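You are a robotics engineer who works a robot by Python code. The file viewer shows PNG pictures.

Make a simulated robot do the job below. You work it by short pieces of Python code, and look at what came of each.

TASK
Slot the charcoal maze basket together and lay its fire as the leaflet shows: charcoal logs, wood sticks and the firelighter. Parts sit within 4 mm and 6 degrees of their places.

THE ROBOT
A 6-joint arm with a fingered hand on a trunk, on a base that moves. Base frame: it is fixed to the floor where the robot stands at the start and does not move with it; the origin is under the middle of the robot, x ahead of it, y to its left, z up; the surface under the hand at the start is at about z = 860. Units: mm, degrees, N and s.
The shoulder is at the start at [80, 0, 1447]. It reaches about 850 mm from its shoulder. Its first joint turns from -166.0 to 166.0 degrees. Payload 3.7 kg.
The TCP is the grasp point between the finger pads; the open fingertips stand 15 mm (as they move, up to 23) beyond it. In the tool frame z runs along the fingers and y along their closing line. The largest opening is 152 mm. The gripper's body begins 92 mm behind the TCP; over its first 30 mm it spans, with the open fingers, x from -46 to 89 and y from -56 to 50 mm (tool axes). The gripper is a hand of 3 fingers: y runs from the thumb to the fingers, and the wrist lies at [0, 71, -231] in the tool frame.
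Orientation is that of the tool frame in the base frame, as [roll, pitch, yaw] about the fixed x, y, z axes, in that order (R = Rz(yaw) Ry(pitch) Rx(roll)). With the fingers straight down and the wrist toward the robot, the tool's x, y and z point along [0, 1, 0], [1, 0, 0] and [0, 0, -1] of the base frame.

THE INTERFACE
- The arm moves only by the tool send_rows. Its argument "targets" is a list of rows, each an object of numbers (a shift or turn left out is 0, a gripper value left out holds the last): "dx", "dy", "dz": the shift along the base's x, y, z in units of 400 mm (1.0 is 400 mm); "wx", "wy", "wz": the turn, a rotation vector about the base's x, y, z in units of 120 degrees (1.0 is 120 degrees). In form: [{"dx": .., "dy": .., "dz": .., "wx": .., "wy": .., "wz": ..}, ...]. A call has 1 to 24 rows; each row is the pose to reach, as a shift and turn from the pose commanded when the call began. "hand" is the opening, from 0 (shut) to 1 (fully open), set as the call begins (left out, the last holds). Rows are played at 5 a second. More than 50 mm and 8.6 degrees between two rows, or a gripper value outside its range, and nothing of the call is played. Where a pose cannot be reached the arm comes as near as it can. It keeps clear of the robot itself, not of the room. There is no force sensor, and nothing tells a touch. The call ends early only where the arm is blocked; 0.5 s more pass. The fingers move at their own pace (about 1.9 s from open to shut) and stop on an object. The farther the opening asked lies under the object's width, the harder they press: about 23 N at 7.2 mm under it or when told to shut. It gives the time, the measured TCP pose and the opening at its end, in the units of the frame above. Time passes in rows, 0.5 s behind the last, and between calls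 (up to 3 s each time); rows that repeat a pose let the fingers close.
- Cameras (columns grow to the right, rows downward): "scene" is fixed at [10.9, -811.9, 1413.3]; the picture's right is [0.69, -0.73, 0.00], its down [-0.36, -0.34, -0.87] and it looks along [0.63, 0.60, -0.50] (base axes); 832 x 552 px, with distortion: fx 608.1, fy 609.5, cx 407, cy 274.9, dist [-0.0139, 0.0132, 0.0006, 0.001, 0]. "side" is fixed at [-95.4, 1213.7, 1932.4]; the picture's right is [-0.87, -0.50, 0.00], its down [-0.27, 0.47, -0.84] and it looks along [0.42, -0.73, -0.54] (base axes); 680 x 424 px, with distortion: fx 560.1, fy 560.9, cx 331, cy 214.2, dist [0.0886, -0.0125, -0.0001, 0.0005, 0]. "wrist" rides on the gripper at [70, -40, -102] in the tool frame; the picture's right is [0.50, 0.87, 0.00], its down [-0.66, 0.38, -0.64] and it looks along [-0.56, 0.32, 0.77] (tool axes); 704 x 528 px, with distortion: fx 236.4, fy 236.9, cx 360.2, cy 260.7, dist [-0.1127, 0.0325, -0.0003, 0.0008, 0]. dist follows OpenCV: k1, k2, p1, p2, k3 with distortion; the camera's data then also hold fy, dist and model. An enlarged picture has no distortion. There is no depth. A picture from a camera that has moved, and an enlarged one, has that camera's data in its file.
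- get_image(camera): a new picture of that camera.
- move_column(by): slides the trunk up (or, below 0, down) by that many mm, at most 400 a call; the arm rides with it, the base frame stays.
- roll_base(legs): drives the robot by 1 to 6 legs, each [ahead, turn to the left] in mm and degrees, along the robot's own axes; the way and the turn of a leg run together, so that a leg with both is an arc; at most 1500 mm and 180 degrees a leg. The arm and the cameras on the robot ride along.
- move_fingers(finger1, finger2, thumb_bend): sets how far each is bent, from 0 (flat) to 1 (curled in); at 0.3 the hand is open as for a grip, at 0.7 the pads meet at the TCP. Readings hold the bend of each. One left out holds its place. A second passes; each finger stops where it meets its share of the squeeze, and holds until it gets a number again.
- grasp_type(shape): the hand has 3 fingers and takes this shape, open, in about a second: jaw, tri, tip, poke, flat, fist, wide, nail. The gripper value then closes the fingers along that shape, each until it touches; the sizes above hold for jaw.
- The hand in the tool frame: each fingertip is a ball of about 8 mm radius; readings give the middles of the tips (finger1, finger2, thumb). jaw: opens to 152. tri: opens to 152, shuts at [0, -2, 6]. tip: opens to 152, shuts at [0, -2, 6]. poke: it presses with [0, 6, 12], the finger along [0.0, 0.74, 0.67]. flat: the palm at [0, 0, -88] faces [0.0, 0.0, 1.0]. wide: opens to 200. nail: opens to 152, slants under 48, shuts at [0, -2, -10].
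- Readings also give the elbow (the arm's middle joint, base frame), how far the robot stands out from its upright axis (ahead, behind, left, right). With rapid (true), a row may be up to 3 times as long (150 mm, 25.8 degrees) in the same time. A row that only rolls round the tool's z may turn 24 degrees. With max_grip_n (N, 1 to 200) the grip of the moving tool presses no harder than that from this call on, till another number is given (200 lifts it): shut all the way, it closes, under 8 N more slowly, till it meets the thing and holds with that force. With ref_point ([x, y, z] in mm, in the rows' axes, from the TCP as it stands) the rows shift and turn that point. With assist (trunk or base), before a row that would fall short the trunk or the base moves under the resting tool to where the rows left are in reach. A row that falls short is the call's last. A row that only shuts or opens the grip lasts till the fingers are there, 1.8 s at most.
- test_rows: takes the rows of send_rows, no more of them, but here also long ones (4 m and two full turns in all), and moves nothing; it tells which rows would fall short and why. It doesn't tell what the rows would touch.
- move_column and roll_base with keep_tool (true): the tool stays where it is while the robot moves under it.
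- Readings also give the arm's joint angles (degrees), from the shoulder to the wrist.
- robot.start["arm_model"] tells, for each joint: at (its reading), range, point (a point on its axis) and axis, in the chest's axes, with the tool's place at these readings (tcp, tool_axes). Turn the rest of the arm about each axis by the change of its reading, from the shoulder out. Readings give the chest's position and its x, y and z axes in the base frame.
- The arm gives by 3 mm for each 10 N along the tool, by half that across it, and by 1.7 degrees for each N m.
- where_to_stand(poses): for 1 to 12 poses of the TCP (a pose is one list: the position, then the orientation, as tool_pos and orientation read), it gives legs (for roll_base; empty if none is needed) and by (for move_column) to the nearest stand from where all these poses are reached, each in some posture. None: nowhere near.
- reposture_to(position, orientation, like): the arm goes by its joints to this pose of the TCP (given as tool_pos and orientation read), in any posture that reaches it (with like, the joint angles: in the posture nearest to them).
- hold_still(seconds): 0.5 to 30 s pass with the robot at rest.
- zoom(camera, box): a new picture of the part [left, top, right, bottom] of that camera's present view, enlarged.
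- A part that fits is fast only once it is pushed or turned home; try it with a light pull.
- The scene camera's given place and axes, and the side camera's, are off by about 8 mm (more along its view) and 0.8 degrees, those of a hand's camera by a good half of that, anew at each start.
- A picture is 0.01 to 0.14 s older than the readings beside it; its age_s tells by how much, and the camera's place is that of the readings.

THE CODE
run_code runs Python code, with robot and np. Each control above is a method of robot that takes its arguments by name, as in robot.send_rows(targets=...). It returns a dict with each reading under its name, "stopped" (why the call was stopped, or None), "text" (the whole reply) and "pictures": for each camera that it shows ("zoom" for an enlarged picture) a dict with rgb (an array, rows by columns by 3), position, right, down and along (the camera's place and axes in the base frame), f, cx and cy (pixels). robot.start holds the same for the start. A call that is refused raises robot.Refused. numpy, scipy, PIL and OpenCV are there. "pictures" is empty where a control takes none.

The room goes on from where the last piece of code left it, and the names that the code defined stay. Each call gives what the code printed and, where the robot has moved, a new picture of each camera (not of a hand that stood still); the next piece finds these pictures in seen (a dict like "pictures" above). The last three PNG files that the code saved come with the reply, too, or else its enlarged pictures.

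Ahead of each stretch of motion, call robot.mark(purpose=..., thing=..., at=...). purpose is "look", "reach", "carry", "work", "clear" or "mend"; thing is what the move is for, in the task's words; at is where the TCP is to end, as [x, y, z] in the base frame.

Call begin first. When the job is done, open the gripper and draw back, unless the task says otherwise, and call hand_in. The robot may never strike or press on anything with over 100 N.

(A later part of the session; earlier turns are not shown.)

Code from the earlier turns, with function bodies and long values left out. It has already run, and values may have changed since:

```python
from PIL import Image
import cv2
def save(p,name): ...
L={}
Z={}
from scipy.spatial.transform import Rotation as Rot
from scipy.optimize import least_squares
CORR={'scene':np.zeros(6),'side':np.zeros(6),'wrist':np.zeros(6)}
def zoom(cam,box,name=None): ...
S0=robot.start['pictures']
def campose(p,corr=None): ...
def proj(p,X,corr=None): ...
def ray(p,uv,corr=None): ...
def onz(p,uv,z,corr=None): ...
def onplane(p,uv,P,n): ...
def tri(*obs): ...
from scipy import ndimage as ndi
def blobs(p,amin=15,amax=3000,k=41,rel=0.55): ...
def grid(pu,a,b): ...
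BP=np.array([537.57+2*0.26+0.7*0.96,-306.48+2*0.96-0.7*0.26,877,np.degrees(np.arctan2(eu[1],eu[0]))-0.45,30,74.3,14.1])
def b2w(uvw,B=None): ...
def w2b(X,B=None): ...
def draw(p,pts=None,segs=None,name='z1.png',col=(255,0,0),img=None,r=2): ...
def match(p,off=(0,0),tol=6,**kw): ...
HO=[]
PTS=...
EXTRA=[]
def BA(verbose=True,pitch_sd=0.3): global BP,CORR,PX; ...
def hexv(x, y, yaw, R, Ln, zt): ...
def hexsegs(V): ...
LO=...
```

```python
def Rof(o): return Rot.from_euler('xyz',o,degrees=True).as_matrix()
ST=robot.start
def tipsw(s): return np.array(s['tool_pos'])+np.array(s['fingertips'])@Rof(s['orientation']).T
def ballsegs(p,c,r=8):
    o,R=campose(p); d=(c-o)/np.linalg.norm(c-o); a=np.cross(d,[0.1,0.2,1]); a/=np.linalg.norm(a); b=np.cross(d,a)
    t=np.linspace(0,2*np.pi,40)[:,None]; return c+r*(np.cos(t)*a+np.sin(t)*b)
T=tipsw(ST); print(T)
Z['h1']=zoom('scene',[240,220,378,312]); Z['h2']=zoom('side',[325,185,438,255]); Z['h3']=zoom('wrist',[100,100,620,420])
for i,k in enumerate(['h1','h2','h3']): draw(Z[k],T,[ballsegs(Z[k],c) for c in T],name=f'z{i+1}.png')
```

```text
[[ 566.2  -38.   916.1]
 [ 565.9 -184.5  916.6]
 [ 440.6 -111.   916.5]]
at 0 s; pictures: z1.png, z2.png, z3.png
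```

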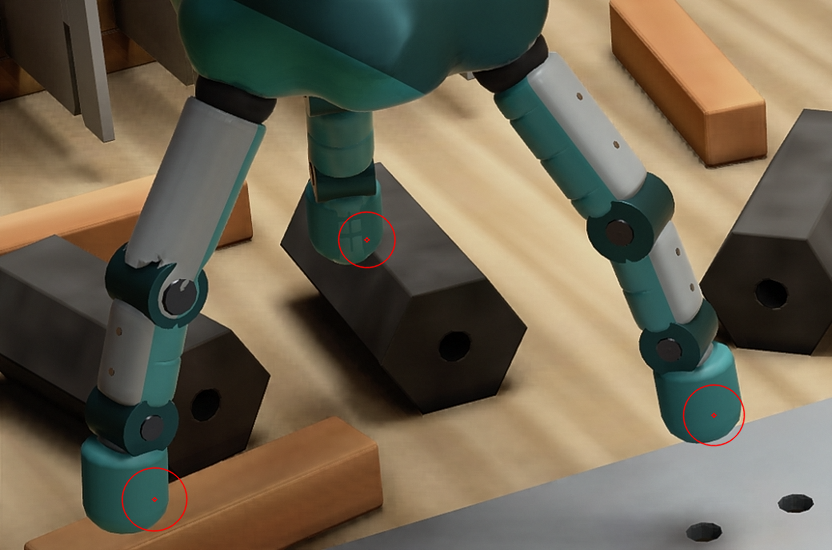

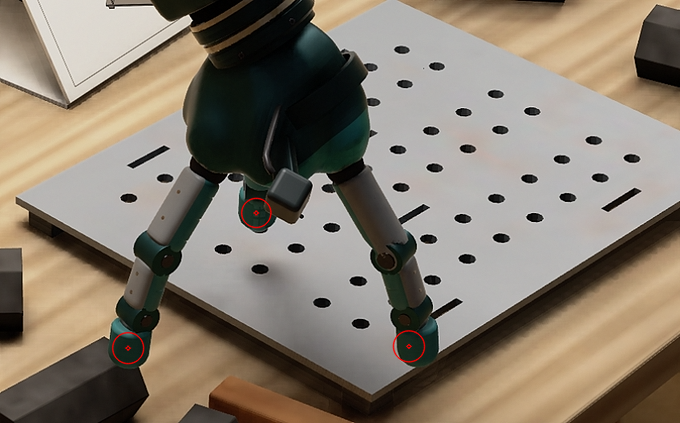

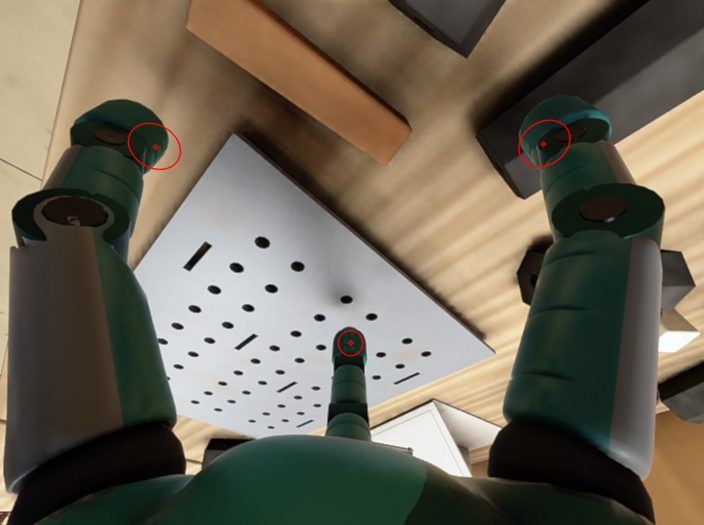

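```python
AM=ST['arm_model']; JI=[0,1,3,4,5,6]
q0=np.array(AM['at']); RNG=np.array(AM['range']); AP=np.array(AM['point']); AX=np.array(AM['axis'])
def fk(q,pts=False):
    R=np.eye(3); t=np.zeros(3); P=[]
    for j in JI:
        a=AX[j]/np.linalg.norm(AX[j]); Rj=Rot.from_rotvec(a*np.radians(q[j]-q0[j])).as_matrix()
        P.append(R@AP[j]+t)
        t=R@(AP[j]-Rj@AP[j])+t; R=R@Rj
    out=(R@np.array(AM['tcp'])+t, R@np.array(AM['tool_axes']).T)
    return out+(np.array(P),) if pts else out
def ik(p,R,qs,chest=np.array([0,0,1447.])):
    def f(x):
        q=np.zeros(7); q[JI]=x; pp,RR=fk(q)
        return np.r_[pp+chest-p,Rot.from_matrix(RR@R.T).as_rotvec()*300]
    lo=RNG[JI,0]-.3;hi=RNG[JI,1]+.3
    s=least_squares(f,np.clip(np.array(qs)[JI],lo+.01,hi-.01),bounds=(lo,hi),max_nfev=60)
    q=np.zeros(7); q[JI]=s.x; return q,np.linalg.norm(s.fun)
def Ryaw(y): return Rof([180,0,y])
import time; t0=time.time()
for name,p in dict(S2=[739,242,935],D1=[545,282,935],far=[650,-332,935],near=[435,-272,935]).items():
  for cz in (1447,1300):
    print(name,cz)
    q=q0.copy()
    for y in range(80,-290,-45):
        q,e=ik(np.array(p),Ryaw(y),q,np.array([0,0,cz])); print('  ',y,q[JI].round(0),round(e,1))
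print(time.time()-t0)
```

```text
S2 1447
   80 [-18.  62.  13.  18. -93.  26.] 163.8
   35 [-15.  61.  13.  37. -77.  60.] 136.1
   -10 [-16.  60.  13.  44. -52.  93.] 99.4
   -55 [-19.  59.  13.  21. -28. 149.] 75.0
   -100 [-13.  60.   2.  24. -11. 172.] 141.8
   -145 [-24.  62.   7. 135.  55. 101.] 113.1
   -190 [-20.  61.   2. 147.  55. 133.] 185.1
   -235 [-20.  57.   2. 164.  55. 170.] 241.7
   -280 [-13.  57.   2. 164.  55. 172.] 345.7
S2 1300
   80 [ -18.   74.   13.   19. -107.   30.] 131.6
   35 [-15.  73.  13.  37. -89.  68.] 101.0
   -10 [-15.  72.  13.  39. -64. 104.] 60.6
   -55 [-19.  71.  13.  15. -43. 157.] 33.6
   -100 [-12.  73.   2.  20. -28. 172.] 146.8
   -145 [-23.  75.   2. 139.  55.  92.] 96.9
   -190 [-18.  69.   2. 149.  55. 125.] 207.6
   -235 [-20.  64.   2. 164.  55. 167.] 277.9
   -280 [-14.  64.   2. 164.  55. 172.] 371.9
D1 1447
   80 [ -27.   59.   13.   23. -100.   35.] 43.0
   35 [-24.  57.  13.  40. -81.  69.] 10.8
   -10 [-25.  61.   2.  45. -49.  99.] 25.3
   -55 [-31.  60.   2.   7. -26. 171.] 46.3
   -100 [-20.  53.   2.  30. -13. 172.] 162.8
   -145 [-34.  58.   2. 138.  55. 108.] 73.2
   -190 [-29.  53.   2. 153.  55. 139.] 170.8
   -235 [-29.  50.   2. 164.  55. 172.] 227.5
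   -280 [-19.  49.   2. 164.  55. 172.] 360.3
D1 1300
   80 [ -27.   72.   12.   25. -115.   41.] 5.1
   35 [-24.  76.   2.  39. -90.  75.] 27.3
   -10 [-25.  75.   2.  37. -66. 113.] 68.7
   -55 [-30.  76.   2.   5. -48. 172.] 91.0
   -100 [-17.  70.   2.  23. -39. 172.] 212.5
   -145 [-31.  69.   2. 144.  55.  94.] 151.1
   -190 [-27.  62.   2. 155.  55. 130.] 247.7
   -235 [-29.  57.   2. 164.  55. 172.] 304.2
   -280 [-20.  57.   2. 164.  55. 172.] 414.0
far 1447
   80 [ 28.  62.  13. -12. -98. -17.] 135.6
   35 [ 32.  62.  13.  15. -97.  21.] 134.2
   -10 [ 35.  60.  13.  35. -82.  56.] 108.5
   -55 [ 36.  59.  13.  44. -57.  90.] 71.2
   -100 [ 32.  58.  13.  26. -32. 140.] 43.2
   -145 [ 37.  60.   2.  21. -15. 172.] 109.9
   -190 [ 25.  61.   7. 135.  55.  97.] 76.4
   -235 [ 30.  60.   2. 145.  55. 129.] 157.7
   -280 [ 31.  55.   2. 164.  55. 164.] 222.9
far 1300
   80 [  28.   74.   13.  -13. -113.  -20.] 102.7
   35 [  33.   74.   13.   16. -112.   25.] 101.2
   -10 [ 36.  73.  13.  36. -95.  64.] 73.0
   -55 [ 36.  72.  13.  39. -71. 100.] 32.1
   -100 [ 33.  71.  13.  19. -49. 149.] 1.5
   -145 [ 38.  74.   2.  17. -34. 172.] 122.6
   -190 [ 28.  74.   2. 140.  55.  86.] 71.9
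   -235 [ 32.  69.   2. 148.  55. 119.] 192.4
   -280 [ 32.  63.   2. 164.  55. 161.] 270.5
near 1447
   80 [  34.   49.   29.  -17. -115.  -26.] 14.7
   35 [  40.   61.    2.   10. -103.   14.] 13.3
   -10 [ 45.  60.   2.  32. -91.  47.] 35.0
   -55 [ 47.  58.   2.  44. -70.  78.] 72.8
   -100 [ 43.  57.   2.  36. -41. 123.] 108.6
   -145 [ 45.  55.   2.  15. -27. 172.] 138.8
   -190 [ 31.  56.   2. 135.  55.  92.] 89.6
   -235 [ 38.  51.   2. 145.  55. 121.] 148.3
   -280 [ 40.  46.   2. 164.  55. 156.] 210.1
near 1300
   80 [  34.   73.    2.  -17. -115.  -27.] 63.8
   35 [  39.   73.    2.   11. -115.   18.] 65.6
   -10 [  45.   74.    2.   33. -108.   57.] 79.3
   -55 [ 47.  73.   2.  41. -87.  92.] 119.6
   -100 [ 43.  74.   2.  26. -62. 138.] 156.9
   -145 [ 46.  73.   2.  12. -53. 172.] 190.8
   -190 [ 60.  62.   2.  33. -37. 172.] 317.3
   -235 [ 42.  61.   2. 149.  55. 107.] 245.3
   -280 [ 43.  54.   2. 164.  55. 148.] 311.4
2.573532819747925
at 0 s; pictures: none, as the robot has not moved
```

```python
ZT=863
print('table corners',onz(S0['side'],[(259,382),(111,266)],ZT),onz(Z['l6'],[(664,217)],ZT),onz(S0['scene'],[(133,214),(385,158),(385,551)],ZT))
print('feet',onz(S0['scene'],[(222,489)],0),onz(S0['side'],[(449,361),(468,347)],0))
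zoom('side',[380,90,680,424],'z1.png'); zoom('side',[100,200,520,424],'z2.png'); zoom('scene',[0,200,450,552],'z3.png')
print(robot.where_to_stand(poses=[[739,242,935,180,0,78],[545,282,935,180,0,78],[650,-332,900,180,0,74],[435,-272,900,180,0,74]]))
```

```text
table corners [[ 508.56  504.71  863.  ]
 [1169.22  360.85  863.  ]] [[ 264.67 -641.2   863.  ]] [[ 508.15  494.71  863.  ]
 [1164.81  353.2   863.  ]
 [ 290.22 -515.54  863.  ]]
feet [[549.51 434.34   0.  ]] [[ 330.33 -598.83    0.  ]
 [ 283.7  -724.57    0.  ]]
{'stopped': None, 'text': 'legs: None\nby: None', 'legs': None, 'by': None, 'pictures': {}}
at 0 s; pictures: scene, wrist, side, z1.png, z2.png, z3.png
```

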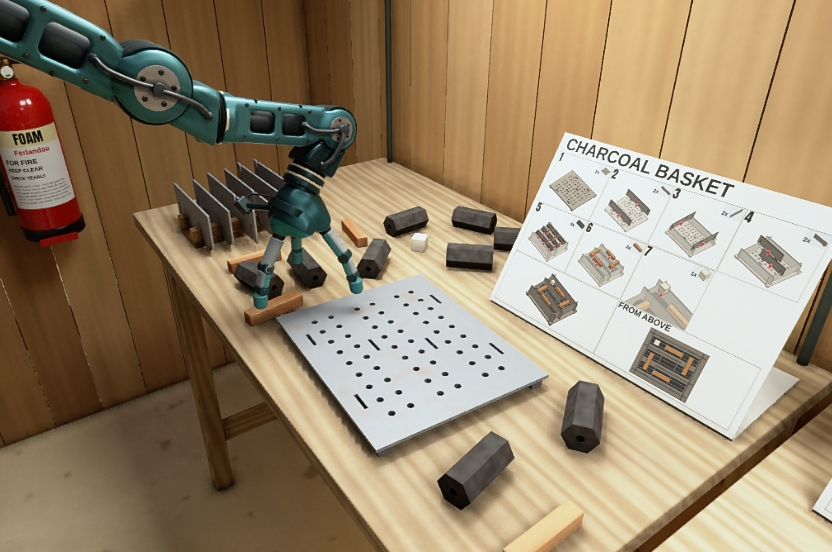

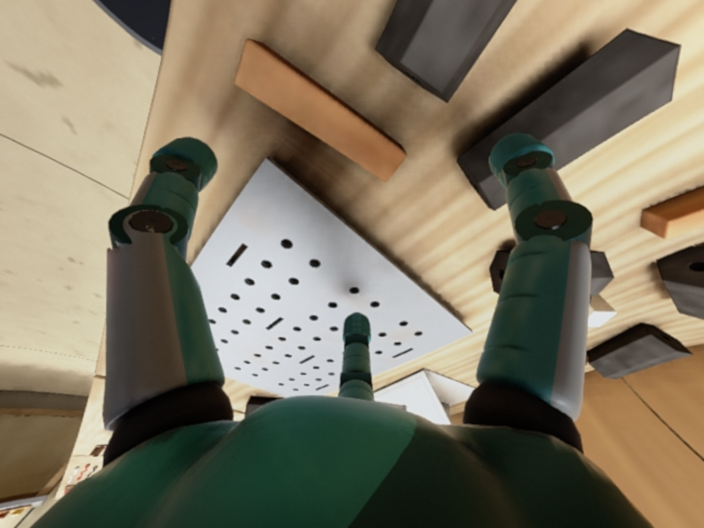

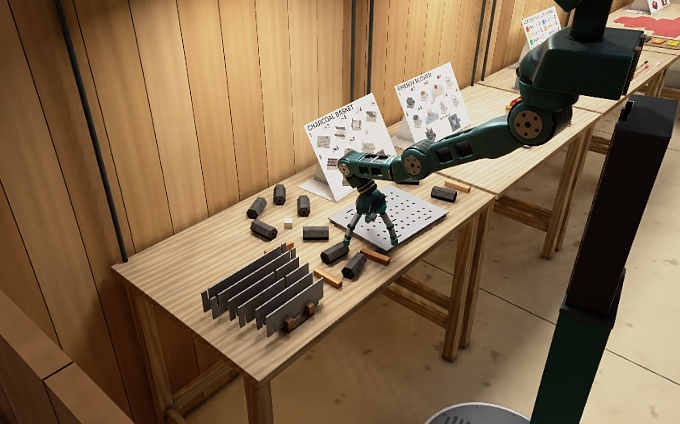

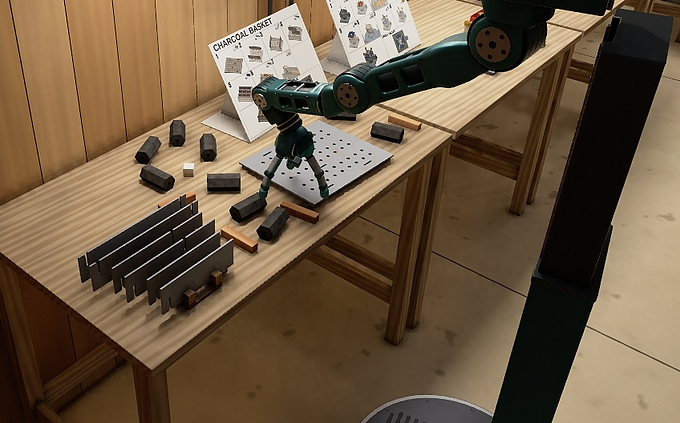

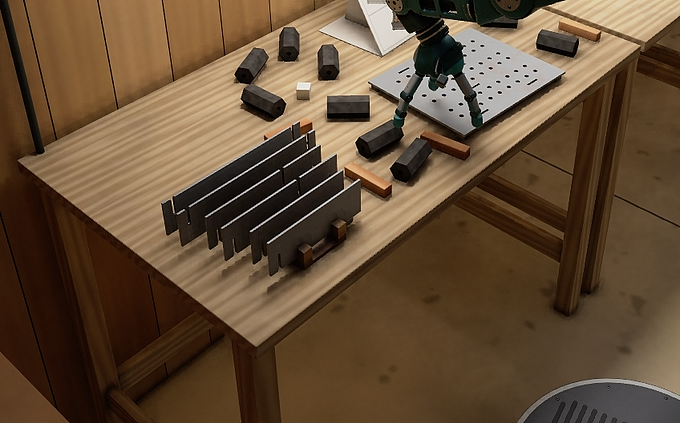

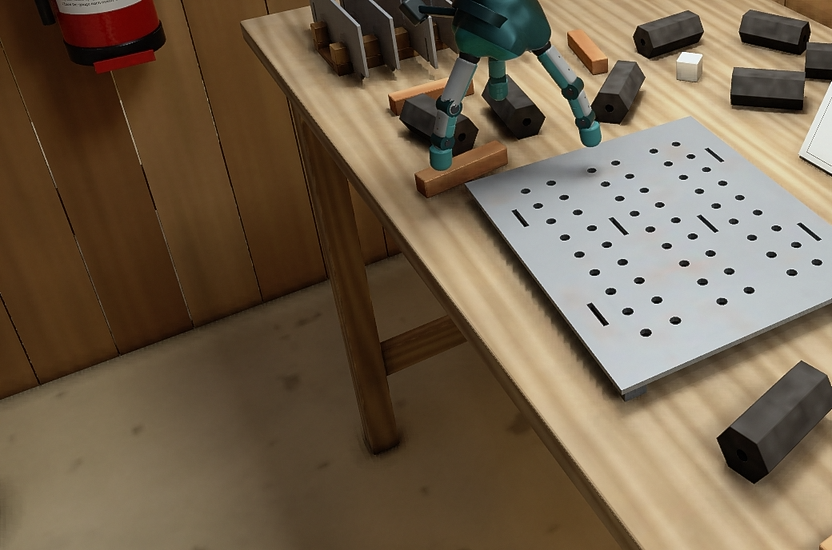

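```python
Z['s4']=zoom('scene',[470,480,610,552],'z3.png')
# log observations: (pic,end,k,px) ; end 0 = near the scene camera's "front" face
LO={'A':LO['A']+[(Z['l6'],0,1,(433,188)),(Z['l6'],0,0,(418,206)),(Z['l6'],1,0,(286,170)),(Z['l6'],1,1,(298,155))],'B':LO['B']}
def fitlog(picks,zt,c0=None):
    # picks: list of (pic,px) of unknown vertex identity -> ICP over yaw starts
    best=None
    c=np.mean([onz(p,q,zt+30) for p,q in picks],0) if c0 is None else c0
    def f(x):
        V=hexv(x[0],x[1],x[2],22.9,85,zt).reshape(-1,3); r=[]
        for p,q in picks:
            d=proj(p,V)-q; r.append(d[np.linalg.norm(d,axis=1).argmin()])
        return np.concatenate(r)
    for y in range(0,180,15):
        s=least_squares(f,[c[0],c[1],y],loss='soft_l1')
        if best is None or s.cost<best.cost: best=s
    return best.x,best.fun
def pk(k,l): return [(Z[k],q) for q in l]
LP={'A':pk('l1',[(116,391),(179,433),(209,506),(173,532),(81,421),(287,231),(350,266),(377,334)])+pk('l6',[(433,188),(286,170),(298,155),(275,208),(414,260)]),
'B':pk('l1',[(597,206),(673,221),(701,279),(654,315),(579,298),(551,244),(623,39),(692,53),(718,106),(581,77)]),
'C':pk('l2',[(200,409),(174,446),(169,267),(220,271),(246,315)])+pk('l4',[(377,292),(533,290),(376,356),(535,354)]),
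'D':pk('l2',[(224,171),(211,203),(256,262),(367,127),(397,141),(411,187)])+pk('l4',[(101,249),(70,265),(59,305),(211,300),(228,322),(216,359)]),
'E':pk('l2',[(540,125),(520,139),(508,187),(705,159),(711,188),(680,253)])+pk('l4',[(107,114),(143,119),(163,151),(36,214),(55,244),(94,249)]),
'F':pk('l2',[(699,216)])+pk('l4',[(218,40),(256,39),(275,66),(201,68),(198,138),(217,165),(258,165),(276,135)]),
'G':pk('l2',[(495,286),(695,300),(486,392),(688,409),(485,360)])+pk('l4',[(360,103),(399,103),(418,131),(342,133),(343,208),(363,236),(405,235),(423,205)]),
'H':pk('l3',[(396,128),(321,187),(430,315),(483,302),(506,252)])+pk('l5',[(225,68),(269,126),(104,133),(89,152),(104,192),(135,213)]),
'I':pk('l3',[(152,183),(105,197),(85,256),(313,288),(296,340)])+pk('l5',[(316,134),(355,145),(374,182),(236,222),(216,247),(234,286),(276,299)])}
for zt in (860,862,864,866):
    print(zt,[round(float(np.sqrt((fitlog(LP[n],zt)[1]**2).mean())),1) for n in 'ACDEGHI'])
```

```text
860 [2.0, 2.4, 2.1, 2.3, 2.2, 2.4, 3.1]
862 [0.8, 0.8, 1.1, 0.9, 1.1, 1.2, 1.4]
864 [2.1, 2.6, 2.9, 2.5, 2.8, 3.3, 2.8]
866 [4.0, 5.1, 5.2, 4.7, 5.0, 5.8, 5.4]
at 0 s; pictures: z3.png
```

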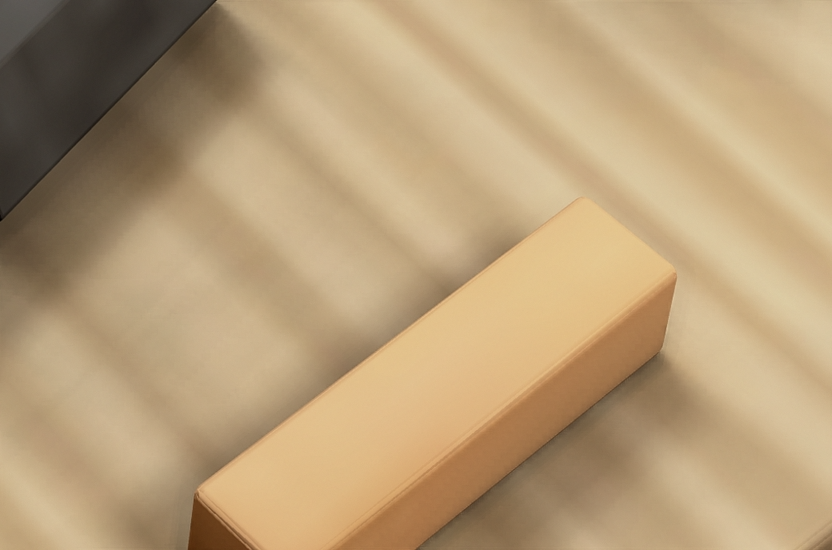

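```python
ZT=861.6
LOGS={n:fitlog(LP[n],ZT)[0] for n in LP}
for n in LOGS: print(n,LOGS[n])
def boxv(x,y,yaw,l,w,h,zt):
    t=np.radians(yaw); a=np.array([np.cos(t),np.sin(t),0]); b=np.array([a[1],-a[0],0])
    return np.array([[np.array([x,y,zt])+e*l/2*a+s*w/2*b+[0,0,z*h] for s,z in [(-1,1),(1,1),(1,0),(-1,0)]] for e in (-1,1)])
def fitbox(picks,zt,dims,free=False):
    best=None; c=np.mean([onz(p,q,zt+15) for p,q in picks],0)
    def f(x):
        V=boxv(x[0],x[1],x[2],*(x[3:] if free else dims),zt).reshape(-1,3); r=[]
        for p,q in picks:
            d=proj(p,V)-q; r.append(d[np.linalg.norm(d,axis=1).argmin()])
        return np.concatenate(r)
    for y in range(0,180,15):
        s=least_squares(f,[c[0],c[1],y]+(list(dims) if free else []),loss='soft_l1')
        if best is None or s.cost<best.cost: best=s
    return best.x,best.fun
SP={'a':pk('l3',[(129,413),(160,443),(165,484),(364,318),(396,338),(398,383)])+pk('l5',[(351,106),(330,122),(513,167),(496,187),(496,219),(512,198)]),
'b':pk('l3',[(53,187),(74,207),(78,250),(300,184)])+pk('l5',[(76,223),(50,240),(52,273),(225,305),(198,326),(199,359),(225,338)]),
'c':pk('l2',[(27,187),(65,180),(142,262),(98,271),(100,309),(142,301),(29,222)])+pk('rack_d3',[(114,95),(269,31),(293,44)]),
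'd':pk('s4',[(583,195),(678,273),(661,351),(194,491)])+pk('l6',[(378,111),(360,125),(359,153),(518,160),(502,174),(499,202)])}
for n in SP:
    x,r=fitbox(SP[n],ZT,(90,22,22),True); print(n,x,np.abs(r).max())
FP=pk('l2',[(349,243),(408,251),(393,280),(333,271),(334,321),(392,329)])+pk('l4',[(268,242),(318,243),(313,271),(263,269),(265,307),(313,309)])
x,r=fitbox(FP,ZT,(25,25,25),True); print('F',x,np.abs(r).max()); FL=x
```

```text
A [ 425.05 -527.55  181.41]
B [ 585.99 -571.98   23.79]
C [702.34 -78.42  31.38]
D [862.98  -9.56 171.33]
E [ 965.47 -109.33  -76.05]
F [ 947.04 -225.71  -56.39]
G [ 829.16 -203.67  -56.73]
H [593.83 -14.79  72.48]
I [510.77  12.61  90.36]
a [481.24 -70.86 176.2   99.11  19.71  21.04] 4.676431108090128
b [556.73  93.77 168.24  98.6   19.58  20.8 ] 2.6825062993863185
c [765.01  45.5   67.43  99.07  20.25  20.69] 4.744942061960046
d [ 406.59 -627.15   -9.34   98.28   20.95   21.31] 2.648610532933162
F [817.36 -88.67 117.38  27.37  28.    26.79] 3.3167370543997663
at 0 s; pictures: none, as the robot has not moved
```

```python
src=np.float32([(310,73),(660,247),(513,526),(176,335)])
sc=3.2; W,H=330,268
dst=np.float32([(0,0),(W,0),(W,H),(0,H)])*sc+30
Hm=cv2.getPerspectiveTransform(src,dst)
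im=cv2.warpPerspective(L[5]['rgb'],Hm,(int(W*sc+60),int(H*sc+60)),flags=cv2.INTER_CUBIC)
Image.fromarray(im).save('z1.png')
def px2uv(x,y): return (165-(x-30)/sc, 134-(y-30)/sc)
hsv=im.astype(float)
for nm,m in [('stick',(hsv[...,0]-hsv[...,2]>70)),('fl',(hsv[...,0]>170)&(hsv[...,0]-hsv[...,2]>18)&(hsv[...,1]>175))]:
    lab,n=ndi.label(m)
    for i,sl in enumerate(ndi.find_objects(lab)):
        if (lab==i+1).sum()>1500:
            ys,xs=np.nonzero(lab==i+1); print(nm,np.round(px2uv(xs.mean(),ys.mean()),1),(sl[1].stop-sl[1].start)/sc,(sl[0].stop-sl[0].start)/sc)
```

```text
stick [-93.6  36.6] 19.6875 97.1875
stick [ 1.1 73.3] 97.5 19.6875
stick [ 95.7 -37.2] 19.6875 96.875
stick [  1.2 -73.7] 97.5 19.6875
fl [101.   73.8] 26.25 26.5625
at 0 s; pictures: z1.png
```

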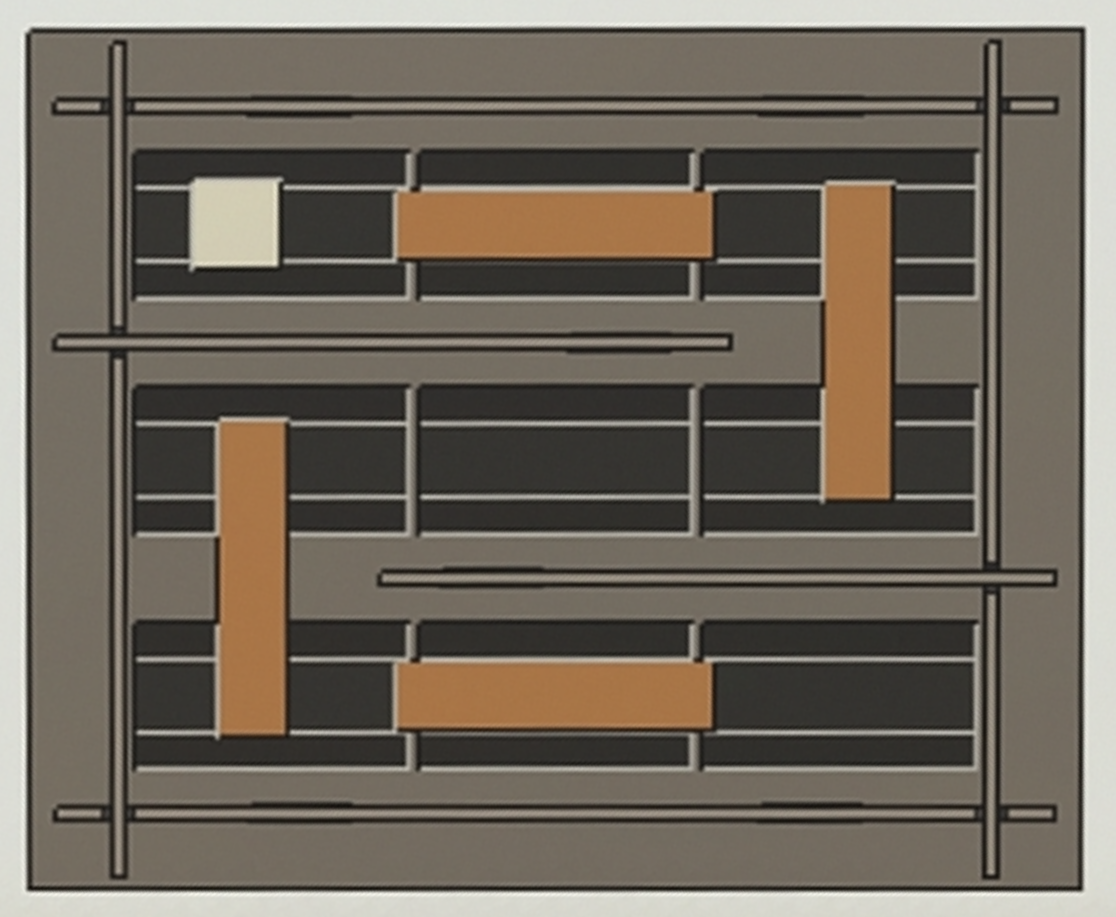

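```python
L1=np.linalg.norm(AP[3]-AP[1]); L2=np.linalg.norm(AP[5]-AP[3])
p1_0=np.degrees(np.arcsin((AP[3]-AP[1])[2]/L1)); p2_0=np.degrees(np.arcsin((AP[5]-AP[3])[2]/L2)); pf_0=np.degrees(np.arcsin(AX[4][2]))
WT=np.array([0,70.7,-230.6]); A7=np.array([0,-0.6428,0.766]); 
def wrap(a): return (a+180)%360-180
def aik(p,R,S,head=0,flip=False):
    W=np.asarray(p)+R@WT; d=W-S; r=np.hypot(d[0],d[1]); D=np.hypot(r,d[2]); az=np.degrees(np.arctan2(d[1],d[0]))
    reach=L1+L2-D; D=min(D,L1+L2-1e-3)
    el=np.degrees(np.arctan2(d[2],r)); a=np.degrees(np.arccos((L1*L1+D*D-L2*L2)/(2*L1*D))); b=np.degrees(np.arccos((L2*L2+D*D-L1*L1)/(2*L2*D)))
    p1=el-a;p2=el+b
    j2=q0[1]+p1-p1_0; j4=q0[3]+(p2-p1)-(p2_0-p1_0); pf=np.radians(p2+pf_0-p2_0); t=np.radians(az)
    f=np.array([np.cos(pf)*np.cos(t),np.cos(pf)*np.sin(t),np.sin(pf)]); h=np.array([np.sin(t),-np.cos(t),0])
    a7=R@A7; n=np.cross(a7,f); j6=-np.degrees(np.arctan2(np.linalg.norm(n),a7@f)); n/=np.linalg.norm(n)
    if flip: n=-n;j6=-j6
    j5=np.degrees(np.arctan2(np.cross(h,n)@f,h@n)); x=-R[:,0]
    j7=np.degrees(np.arctan2(np.cross(n,x)@a7,n@x))
    q=np.array([wrap(head-az),j2,0,j4,j5,j6,j7])
    mar=min(np.min(q[JI]-RNG[JI,0]),np.min(RNG[JI,1]-q[JI]),(reach-2)/1.5 )
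    return q,mar
print(aik(np.array(AM['tcp'])+[0,0,1447],Ryaw(90),np.array([80,0,1447.])),q0)
q,_=aik([600,-200,930],Ryaw(-40),np.array([80,0,1400.])); print(q,fk(q)[0]+[0,0,1400],fk(q)[1]-Ryaw(-40))
# feasible radial range by relative yaw
for sz in (1480,1400,1330):
  for z in (900,1030):
    print('shoulder z',sz,'tcp z',z)
    for rel in (90,60,30,0,-30,-60,-75):
        ok=[r for r in range(100,800,10) if aik([r,0,z],Ryaw(rel),np.array([0,0,sz]))[1]>0]
        print('   ',rel,(min(ok),max(ok),len(ok)) if ok else None,end='')
    print()
```

```text
(array([  12.13,   49.15,    0.  ,   27.04,   -8.59, -115.31,  -13.04]), np.float64(-0.31490249109428703)) [  12.13   49.26    0.     26.79   -8.59 -115.17  -13.03]
[ 28.17  47.91   0.    41.74  39.43 -82.16  98.89] [ 599.88 -199.96  930.1 ] [[-0. -0.  0.]
 [-0.  0. -0.]
 [ 0. -0.  0.]]
shoulder z 1480 tcp z 900
    90 (420, 420, 1)    60 (410, 430, 3)    30 (350, 450, 11)    0 (100, 480, 39)    -30 (100, 520, 43)    -60 (100, 550, 46)    -75 (100, 560, 47)
shoulder z 1480 tcp z 1030
    90 None    60 None    30 (510, 520, 2)    0 (420, 550, 14)    -30 (140, 590, 46)    -60 (180, 620, 45)    -75 (190, 630, 45)
shoulder z 1400 tcp z 900
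    90 None    60 None    30 (470, 500, 4)    0 (320, 530, 22)    -30 (100, 570, 48)    -60 (100, 600, 51)    -75 (100, 600, 51)
shoulder z 1400 tcp z 1030
    90 None    60 None    30 (550, 550, 1)    0 (510, 580, 8)    -30 (380, 620, 25)    -60 (270, 640, 38)    -75 (280, 650, 38)
shoulder z 1330 tcp z 900
    90 None    60 None    30 (520, 530, 2)    0 (450, 560, 12)    -30 (180, 600, 43)    -60 (210, 630, 43)    -75 (220, 630, 42)
shoulder z 1330 tcp z 1030
    90 None    60 None    30 None    0 (550, 590, 5)    -30 (470, 630, 17)    -60 (420, 660, 25)code19:9: RuntimeWarning: invalid value encountered in arccos
  el=np.degrees(np.arctan2(d[2],r)); a=np.degrees(np.arccos((L1*L1+D*D-L2*L2)/(2*L1*D))); b=np.degrees(np.arccos((L2*L2+D*D-L1*L1)/(2*L2*D)))
    -75 (400, 660, 27)
at 0 s; pictures: none, as the robot has not moved
```

```python
p=zoom('side',[400,0,680,424],'z1.png'); Z['col']=p
p2=zoom('side',[410,290,640,424],'z2.png')
for y in (0,60):
  print(y,onplane(S0['side'],[(531,420),(560,310),(563,300),(617,125),(583,420),(611,322),(668,120),(520,75),(644,32),(632,85),(505,130)],[0,y,0],np.array([0,1,0.])))
for z in (200,300,400): print(z,onz(S0['side'],[(424,423),(445,408),(475,402),(505,406),(530,417)],z))
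```

```text
0 [[ -68.46    0.    536.64]
 [ -65.58    0.    956.53]
 [ -65.96    0.    989.66]
 [ -69.87    0.   1457.68]
 [-189.5     0.    619.26]
 [-177.32    0.    970.47]
 [-150.69    0.   1484.28]
 [ 134.67    0.   1529.49]
 [ -66.24    0.   1639.74]
 [ -74.      0.   1541.32]
 [ 143.92    0.   1401.76]]
60 [[ -70.2    60.    605.16]
 [ -67.47   60.   1004.43]
 [ -67.82   60.   1035.93]
 [ -71.54   60.   1480.96]
 [-185.3    60.    683.72]
 [-173.72   60.   1017.68]
 [-148.4    60.   1506.25]
 [ 122.95   60.   1549.24]
 [ -68.09   60.   1654.07]
 [ -75.47   60.   1560.49]
 [ 131.75   60.   1427.78]]
200 [[ 264.34  -86.72  200.  ]
 [ 221.49 -186.08  200.  ]
 [ 134.91 -268.31  200.  ]
 [  35.12 -307.33  200.  ]
 [ -53.97 -305.84  200.  ]]
300 [[ 243.07  -11.17  300.  ]
 [ 202.7  -104.8   300.  ]
 [ 121.11 -182.27  300.  ]
 [  27.09 -219.04  300.  ]
 [ -56.86 -217.64  300.  ]]
400 [[ 221.8    64.38  400.  ]
 [ 183.91  -23.51  400.  ]
 [ 107.32  -96.23  400.  ]
 [  19.06 -130.75  400.  ]
 [ -59.74 -129.43  400.  ]]
at 0 s; pictures: z1.png, z2.png
```

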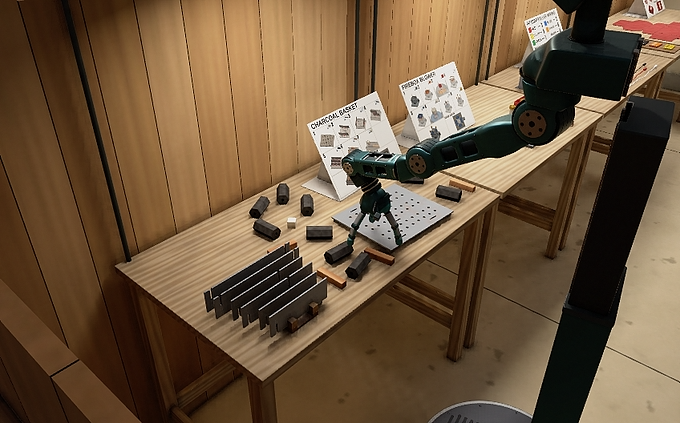

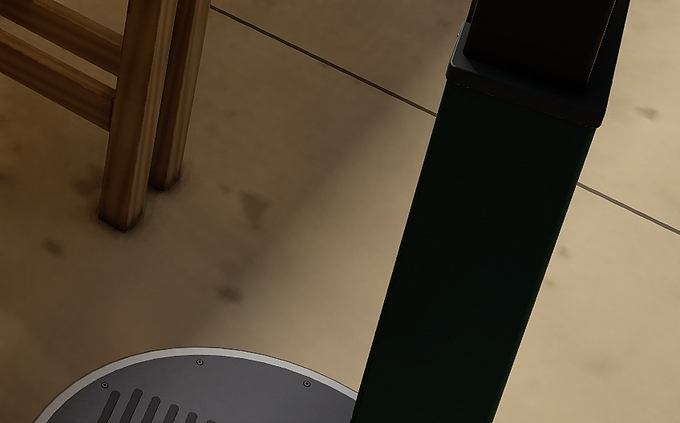

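```python
TN=np.array([np.cos(np.radians(-12)),np.sin(np.radians(-12)),0]); TT=np.array([-TN[1],TN[0],0])
def tw(n,t,z=0): return (393+n)*TN+t*TT+[0,0,z]
def wt(X): return np.array([np.asarray(X)@TN-393,np.asarray(X)@TT])
def Rg(yaw,ty=0,tx=0): return Ryaw(yaw)@Rot.from_euler('yx',[ty,tx],degrees=True).as_matrix()   # ty>0: fingers point toward tool +x
RK={'D1':[544.5,282.4],'D2':[583.4,274.5],'E1':[622.5,265.9],'E2':[661.3,257.5],'S1':[700.1,249.4],'S2':[739,241.7]}
def marg(xy,yaw,ty,S,zs=(932,980,1035)):
    return min(aik([xy[0],xy[1],z],Rg(yaw,ty),S,head=-12)[1] for z in zs)
by=BP[3]
tasks={'S2far':('S2',78,b2w([0,110.5]),by-180),'S1near':('S1',78,b2w([0,-110.5]),by-180),
'E+':('E2',78,b2w([136,0]),by+90),'E-':('E1',-102,b2w([-136,0]),by+90),
'D0':('D2',-102,b2w([50,37]),by-180),'D180':('D1',78,b2w([-50,-37]),by-180)}
import warnings; warnings.filterwarnings('ignore')
for n in (-50,0,50,90):
  for t in (-50,0,50,100,150):
    S=tw(n,t,1480); row=[]
    for k,(r,y1,pl,y2) in tasks.items():
        ok=[ty for ty in sorted(range(-40,41,4),key=abs) if min(marg(RK[r],y1,ty,S),marg(pl,y2,ty,S))>2]
        row.append((k,ok[0] if ok else None))
    print(n,t,row)
```

```text
-50 -50 [('S2far', None), ('S1near', None), ('E+', None), ('E-', 0), ('D0', 0), ('D180', 20)]
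-50 0 [('S2far', None), ('S1near', None), ('E+', None), ('E-', 0), ('D0', 0), ('D180', 28)]
-50 50 [('S2far', None), ('S1near', None), ('E+', None), ('E-', 0), ('D0', 0), ('D180', 36)]
-50 100 [('S2far', None), ('S1near', None), ('E+', None), ('E-', 0), ('D0', 0), ('D180', None)]
-50 150 [('S2far', None), ('S1near', None), ('E+', None), ('E-', 0), ('D0', 0), ('D180', None)]
0 -50 [('S2far', 24), ('S1near', 36), ('E+', None), ('E-', 0), ('D0', 0), ('D180', 16)]
0 0 [('S2far', None), ('S1near', 40), ('E+', None), ('E-', 0), ('D0', 0), ('D180', 24)]
0 50 [('S2far', None), ('S1near', None), ('E+', None), ('E-', 0), ('D0', 0), ('D180', 28)]
0 100 [('S2far', None), ('S1near', None), ('E+', None), ('E-', 0), ('D0', 0), ('D180', 36)]
0 150 [('S2far', None), ('S1near', None), ('E+', None), ('E-', 0), ('D0', 0), ('D180', None)]
50 -50 [('S2far', 24), ('S1near', None), ('E+', None), ('E-', 0), ('D0', -4), ('D180', 8)]
50 0 [('S2far', None), ('S1near', 36), ('E+', None), ('E-', 0), ('D0', 0), ('D180', 16)]
50 50 [('S2far', None), ('S1near', None), ('E+', None), ('E-', 0), ('D0', -4), ('D180', 20)]
50 100 [('S2far', None), ('S1near', None), ('E+', None), ('E-', 0), ('D0', -8), ('D180', 24)]
50 150 [('S2far', None), ('S1near', None), ('E+', None), ('E-', 0), ('D0', -8), ('D180', 32)]
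90 -50 [('S2far', 24), ('S1near', None), ('E+', None), ('E-', 0), ('D0', -12), ('D180', 4)]
90 0 [('S2far', 36), ('S1near', 32), ('E+', None), ('E-', 0), ('D0', -8), ('D180', 12)]
90 50 [('S2far', None), ('S1near', 40), ('E+', None), ('E-', -4), ('D0', -12), ('D180', 16)]
90 100 [('S2far', None), ('S1near', None), ('E+', None), ('E-', -8), ('D0', None), ('D180', 16)]
90 150 [('S2far', None), ('S1near', None), ('E+', None), ('E-', -8), ('D0', None), ('D180', 20)]
at 0 s; pictures: none, as the robot has not moved
```

```python
def marg(xy,yaw,S,zs,ty=0):
    return min(aik([xy[0],xy[1],z],Rg(yaw,ty),S,head=-12)[1] for z in zs)
T2={'S2far':('S2',b2w([0,110.5]),(0,180),(932,1030),(935,990)),'S1near':('S1',b2w([0,-110.5]),(0,180),(932,1030),(935,990)),
'E-':('E2',b2w([-136,0]),(-90,),(932,1030),(935,1035)),'E+':('E1',b2w([136,0]),(90,),(932,1030),(935,1035)),
'D0':('D2',b2w([50,37]),(0,),(932,1030),(935,1035)),'D180':('D1',b2w([-50,-37]),(180,),(932,1000),(935,1035))}
def opts(S,k,mm=3):
    r,pl,rots,z1,z2=T2[k]; o=[]
    for y in (-90,-30,30,90,150,210):
        m1=marg(RK[r],y-12,S,z1)
        if m1<mm: continue
        for ro in rots:
            y2=y-12+ro+by-78; m2=marg(pl,y2,S,z2)
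            if m2>mm:
                a=aik([*RK[r],z1[0]],Rg(y-12),S)[0][6]>0; b=aik([*pl[:2],z2[0]],Rg(y2),S)[0][6]>0
                o.append(f"{y}{'MP'[int(a)]}{'MP'[int(b)]}{min(m1,m2):.0f}")
    return o
for sz in (1480,1430):
  for n in (-250,-200,-150,-100):
    for t in (-50,0,50,100,150):
        S=tw(n,t,sz); print(sz,n,t,*[k+':'+','.join(opts(S,k)) for k in T2],sep=' | ')
```

```text
1480 | -250 | -50 | S2far: | S1near: | E-: | E+: | D0:-30PP5 | D180:
1480 | -250 | 0 | S2far: | S1near: | E-: | E+: | D0:-90MP5,-30PP8 | D180:-30PM3,30PM13
1480 | -250 | 50 | S2far: | S1near: | E-: | E+: | D0:-90MP11 | D180:-30PM8,30PM19
1480 | -250 | 100 | S2far: | S1near:-90MP3,-30PP4,-30PM4 | E-: | E+: | D0:-90MP17 | D180:30PM13
1480 | -250 | 150 | S2far: | S1near:-90MP18,-30PP7,-30PM15 | E-: | E+:210MP6 | D0:-90MP7 | D180:30PM7
1480 | -200 | -50 | S2far: | S1near: | E-: | E+: | D0: | D180:30PM13
1480 | -200 | 0 | S2far: | S1near: | E-: | E+: | D0:-90MP6 | D180:30PM23
1480 | -200 | 50 | S2far: | S1near:-90MP8,-30PM4 | E-:-90MM12 | E+: | D0:-90MP12,-30PP6 | D180:30PM17
1480 | -200 | 100 | S2far: | S1near:-90MP26,-30PM10 | E-:-30PP7 | E+: | D0:-90MP18,-30PP10 | D180:-30PM8,30PM12
1480 | -200 | 150 | S2far: | S1near:-90MP23,-30PM15,30PM4,210MM6 | E-: | E+: | D0:-90MP24 | D180:30PM6
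1480 | -150 | -50 | S2far: | S1near: | E-: | E+: | D0: | D180:30PM22
1480 | -150 | 0 | S2far: | S1near:-90MP7 | E-:-90MM20,30PP5 | E+: | D0:-90MP7 | D180:30PM19
1480 | -150 | 50 | S2far:-90MP12 | S1near:-90MP28,-30PM5,30PM4 | E-:-90MM29,-30PP7,30PP15 | E+: | D0:-90MP14 | D180:30PM14
1480 | -150 | 100 | S2far:-90MP19 | S1near:-90MP26,-30PM10,30PM9,210MM5 | E-:-90MM15,-30PP11 | E+: | D0:-90MP20,-30PP5 | D180:30PM10
1480 | -150 | 150 | S2far:30PM4,210MM4 | S1near:-90MP24,-30PM16,30PM4,210MM4 | E-: | E+: | D0:-90MP20,-30PP6 | D180:-30PM8,30PM6
1480 | -100 | -50 | S2far: | S1near: | E-:-90MM11,30PP5 | E+: | D0: | D180:30PM19
1480 | -100 | 0 | S2far:-90MP10,-30PP9,-30PM5 | S1near:-90MP18,30PM9 | E-:-90MM22,30PP9 | E+: | D0:-90MP10 | D180:30PM14
1480 | -100 | 50 | S2far:-90MP23,-30PP12,-30PM11,30PM9 | S1near:-90MP23,-30PM7,30PM9 | E-:-90MM24,-30PP4,30PP11 | E+: | D0:-90MP16 | D180:30PM9
1480 | -100 | 100 | S2far:-90MP29,-30PP4,-30PM6,30PM10,210MM3 | S1near:-90MP22,-30PM12 | E-:-90MM23,-30PP8,30PP7 | E+: | D0:-90MP15 | D180:30PM4
1480 | -100 | 150 | S2far:-90MP22,30PM5 | S1near:-90MP21,-30PM17 | E-:-90MM12,-30PP14 | E+: | D0:-90MP16 | D180:
1430 | -250 | -50 | S2far: | S1near: | E-: | E+: | D0:-30PP3 | D180:30PM10
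1430 | -250 | 0 | S2far: | S1near: | E-: | E+: | D0:-90MP3,-30PP6 | D180:30PM18
1430 | -250 | 50 | S2far: | S1near: | E-:-90MM5 | E+: | D0:-90MP9,-30PP9 | D180:30PM11
1430 | -250 | 100 | S2far: | S1near:-90MP20,-30PM3 | E-:-30PP3 | E+: | D0:-90MP14,-30PP4 | D180:-30PM9,30PM5
1430 | -250 | 150 | S2far: | S1near:-90MP19,-30PM9 | E-: | E+: | D0:-90MP20 | D180:
1430 | -200 | -50 | S2far: | S1near: | E-: | E+: | D0: | D180:30PM15
1430 | -200 | 0 | S2far: | S1near:-90MP4 | E-:-90MM19 | E+: | D0:-90MP4 | D180:30PM16
1430 | -200 | 50 | S2far:-90MP7 | S1near:-90MP22 | E-:-90MM25,30PP12 | E+: | D0:-90MP10,-30PP4 | D180:30PM10
1430 | -200 | 100 | S2far:-90MP12 | S1near:-90MP22,30PM9,210MM4 | E-:-90MM10,-30PP6 | E+: | D0:-90MP15,-30PP5 | D180:-30PM5,30PM4
1430 | -200 | 150 | S2far: | S1near:-90MP19,-30PM8,210MM4 | E-: | E+: | D0:-90MP15,-30PP7 | D180:-30PM11
1430 | -150 | -50 | S2far: | S1near: | E-:-90MM11 | E+: | D0: | D180:30PM12
1430 | -150 | 0 | S2far:-90MP8,-30PP12,-30PM3 | S1near:-90MP15,30PM3 | E-:-90MM16,30PP8 | E+: | D0:-90MP5 | D180:30PM15
1430 | -150 | 50 | S2far:-90MP18,-30PP15,-30PM8 | S1near:-90MP18,30PM11 | E-:-90MM21,-30PP5,30PP8 | E+: | D0:-90MP11 | D180:30PM10
1430 | -150 | 100 | S2far:-90MP24,30PM8,210MM4 | S1near:-90MP17,30PM4 | E-:-90MM19,-30PP9 | E+: | D0:-90MP11 | D180:30PM5
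1430 | -150 | 150 | S2far:-90MP18 | S1near:-90MP18,-30PM8 | E-:-90MM10,-30PP14 | E+: | D0:-90MP11 | D180:-30PM5
1430 | -100 | -50 | S2far:-90MP3,-30PP4 | S1near:-90MP4,30PM4 | E-:-90MM9 | E+: | D0: | D180:30PM11
1430 | -100 | 0 | S2far:-90MP13,-30PP7,30PM8 | S1near:-90MP10,30PM8 | E-:-90MM14 | E+: | D0:-90MP7 | D180:30PM11
1430 | -100 | 50 | S2far:-90MP19,-30PP7,-30PM3,30PM10 | S1near:-90MP14,30PM6 | E-:-90MM16,30PP4 | E+: | D0:-90MP8 | D180:30PM6
1430 | -100 | 100 | S2far:-90MP23,-30PP8,-30PM10,30PM4 | S1near:-90MP13,-30PM4 | E-:-90MM14,-30PP6 | E+: | D0:-90MP7 | D180:
1430 | -100 | 150 | S2far:-90MP21,-30PM8 | S1near:-90MP13,-30PM9 | E-:-90MM14,-30PP11 | E+: | D0:-90MP6 | D180:
at 0 s; pictures: none, as the robot has not moved
```

```python
def Rz(a): return Rot.from_euler('z',a,degrees=True).as_matrix()
def Rgrip(psi,off,tau=0):
    # psi: plate direction (deg, base frame); tool yaw = psi+off ; tau>0 tilts fingers toward +plate direction
    return Rz(psi)@Rot.from_euler('y',-tau,degrees=True).as_matrix()@Ryaw(off)
def marg2(xy,R,S,zs): return min(aik([xy[0],xy[1],z],R,S,head=-12)[1] for z in zs)
def opts2(S,k,mm=7,taus=(0,6,-6,12,-12)):
    r,pl,rots,z1,z2=T2[k]; o=[]
    for y in (-90,-30,30,90,150,210):
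        for ro in rots:
          for tau in taus:
            R1=Rgrip(78,y-90,tau); R2=Rgrip(by+ro,y-90,tau)
            m1=marg2(RK[r],R1,S,z1)
            if m1<mm: continue
            m2=marg2(pl,R2,S,z2)
            if m2>mm:
                a=aik([*RK[r],z1[0]],R1,S)[0][6]>0; b=aik([*pl[:2],z2[0]],R2,S)[0][6]>0
                if not (y==-90 and not a and b and k[:2] in('S2','S1','D0')):
                    o.append(f"{y}{'MP'[int(a)]}{'MP'[int(b)]}t{tau}m{min(m1,m2):.0f}")
                break
    return o
for sz in (1470,1420):
  for n in (-250,-200,-150):
    for t in (0,50,100,150):
        S=tw(n,t,sz); print(sz,n,t,*[k+':'+','.join(opts2(S,k)) for k in T2],sep=' | ')
```

```text
1470 | -250 | 0 | S2far: | S1near: | E-: | E+: | D0:-30PPt0m7 | D180:30PMt0m17
1470 | -250 | 50 | S2far: | S1near: | E-:-90MMt12m14 | E+: | D0:-30PPt-6m10 | D180:-30PMt0m8,30PMt0m17
1470 | -250 | 100 | S2far: | S1near:-30PMt0m7 | E-: | E+:210MPt6m7 | D0: | D180:30PMt0m11
1470 | -250 | 150 | S2far: | S1near:-30PPt-12m8,-30PMt0m15 | E-: | E+: | D0: | D180:30PMt12m9
1470 | -200 | 0 | S2far: | S1near: | E-:-90MMt6m16 | E+: | D0: | D180:30PMt0m22
1470 | -200 | 50 | S2far: | S1near: | E-:-90MMt0m16,30PPt12m10 | E+: | D0:-30PPt12m8 | D180:30PMt0m16
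1470 | -200 | 100 | S2far: | S1near:-30PMt0m8,210MMt12m12 | E-:-90MMt6m8,-30PPt0m8 | E+: | D0:-30PPt0m10 | D180:-30PMt0m7,30PMt0m10
1470 | -200 | 150 | S2far: | S1near:-30PMt0m14,30PMt0m8,210MMt0m9 | E-: | E+: | D0:-30PPt-12m13 | D180:-30PMt6m11,30PMt12m9
1470 | -150 | 0 | S2far:-30PPt6m10 | S1near: | E-:-90MMt0m22,30PPt0m9 | E+: | D0: | D180:30PMt0m18
1470 | -150 | 50 | S2far:-30PPt-6m13 | S1near:30PMt0m7,210MMt12m8 | E-:-90MMt0m28,-30PPt6m7,30PPt0m13 | E+: | D0: | D180:30PMt0m13
1470 | -150 | 100 | S2far:210MMt6m7 | S1near:-30PMt0m9,30PMt0m9 | E-:-90MMt0m19,-30PPt0m11 | E+: | D0: | D180:30PMt0m9
1470 | -150 | 150 | S2far:30PMt0m7,210MMt0m7 | S1near:-30PMt0m14 | E-:-90MMt12m15,-30PPt6m11 | E+: | D0: | D180:-30PMt0m7,30PMt12m8
1420 | -250 | 0 | S2far: | S1near: | E-:-90MMt6m12 | E+: | D0: | D180:30PMt0m16
1420 | -250 | 50 | S2far: | S1near: | E-:-90MMt0m8 | E+: | D0:-30PPt0m9 | D180:30PMt0m10
1420 | -250 | 100 | S2far: | S1near: | E-:-90MMt12m12 | E+: | D0:-30PPt-6m12 | D180:-30PMt0m8,30PMt12m9
1420 | -250 | 150 | S2far: | S1near:-30PMt0m8,210MMt6m11 | E-: | E+: | D0: | D180:
1420 | -200 | 0 | S2far: | S1near: | E-:-90MMt0m17,30PPt6m8 | E+: | D0: | D180:30PMt0m15
1420 | -200 | 50 | S2far: | S1near:210MMt12m8 | E-:-90MMt0m23,30PPt0m10 | E+: | D0: | D180:30PMt0m9
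1420 | -200 | 100 | S2far: | S1near:30PMt0m8 | E-:-90MMt0m13,-30PPt12m7,30PPt12m7 | E+: | D0: | D180:-30PMt12m8,30PMt12m9
1420 | -200 | 150 | S2far: | S1near:-30PMt6m9 | E-:-90MMt12m12,-30PPt6m11 | E+: | D0: | D180:-30PMt0m10
1420 | -150 | 0 | S2far:-30PPt0m11 | S1near:30PMt6m13 | E-:-90MMt0m14,30PPt6m9 | E+: | D0: | D180:30PMt0m14
1420 | -150 | 50 | S2far:-30PPt0m13,-30PMt0m8,30PMt6m8 | S1near:30PMt0m9 | E-:-90MMt0m20,30PPt6m9 | E+: | D0: | D180:30PMt0m8
1420 | -150 | 100 | S2far:-30PPt-6m11,30PMt6m8 | S1near: | E-:-90MMt0m18,-30PPt0m9 | E+: | D0: | D180:30PMt12m8
1420 | -150 | 150 | S2far: | S1near:-30PMt6m9 | E-:-90MMt0m13,-30PPt0m14 | E+: | D0: | D180:-30PMt12m9
at 0 s; pictures: none, as the robot has not moved
```

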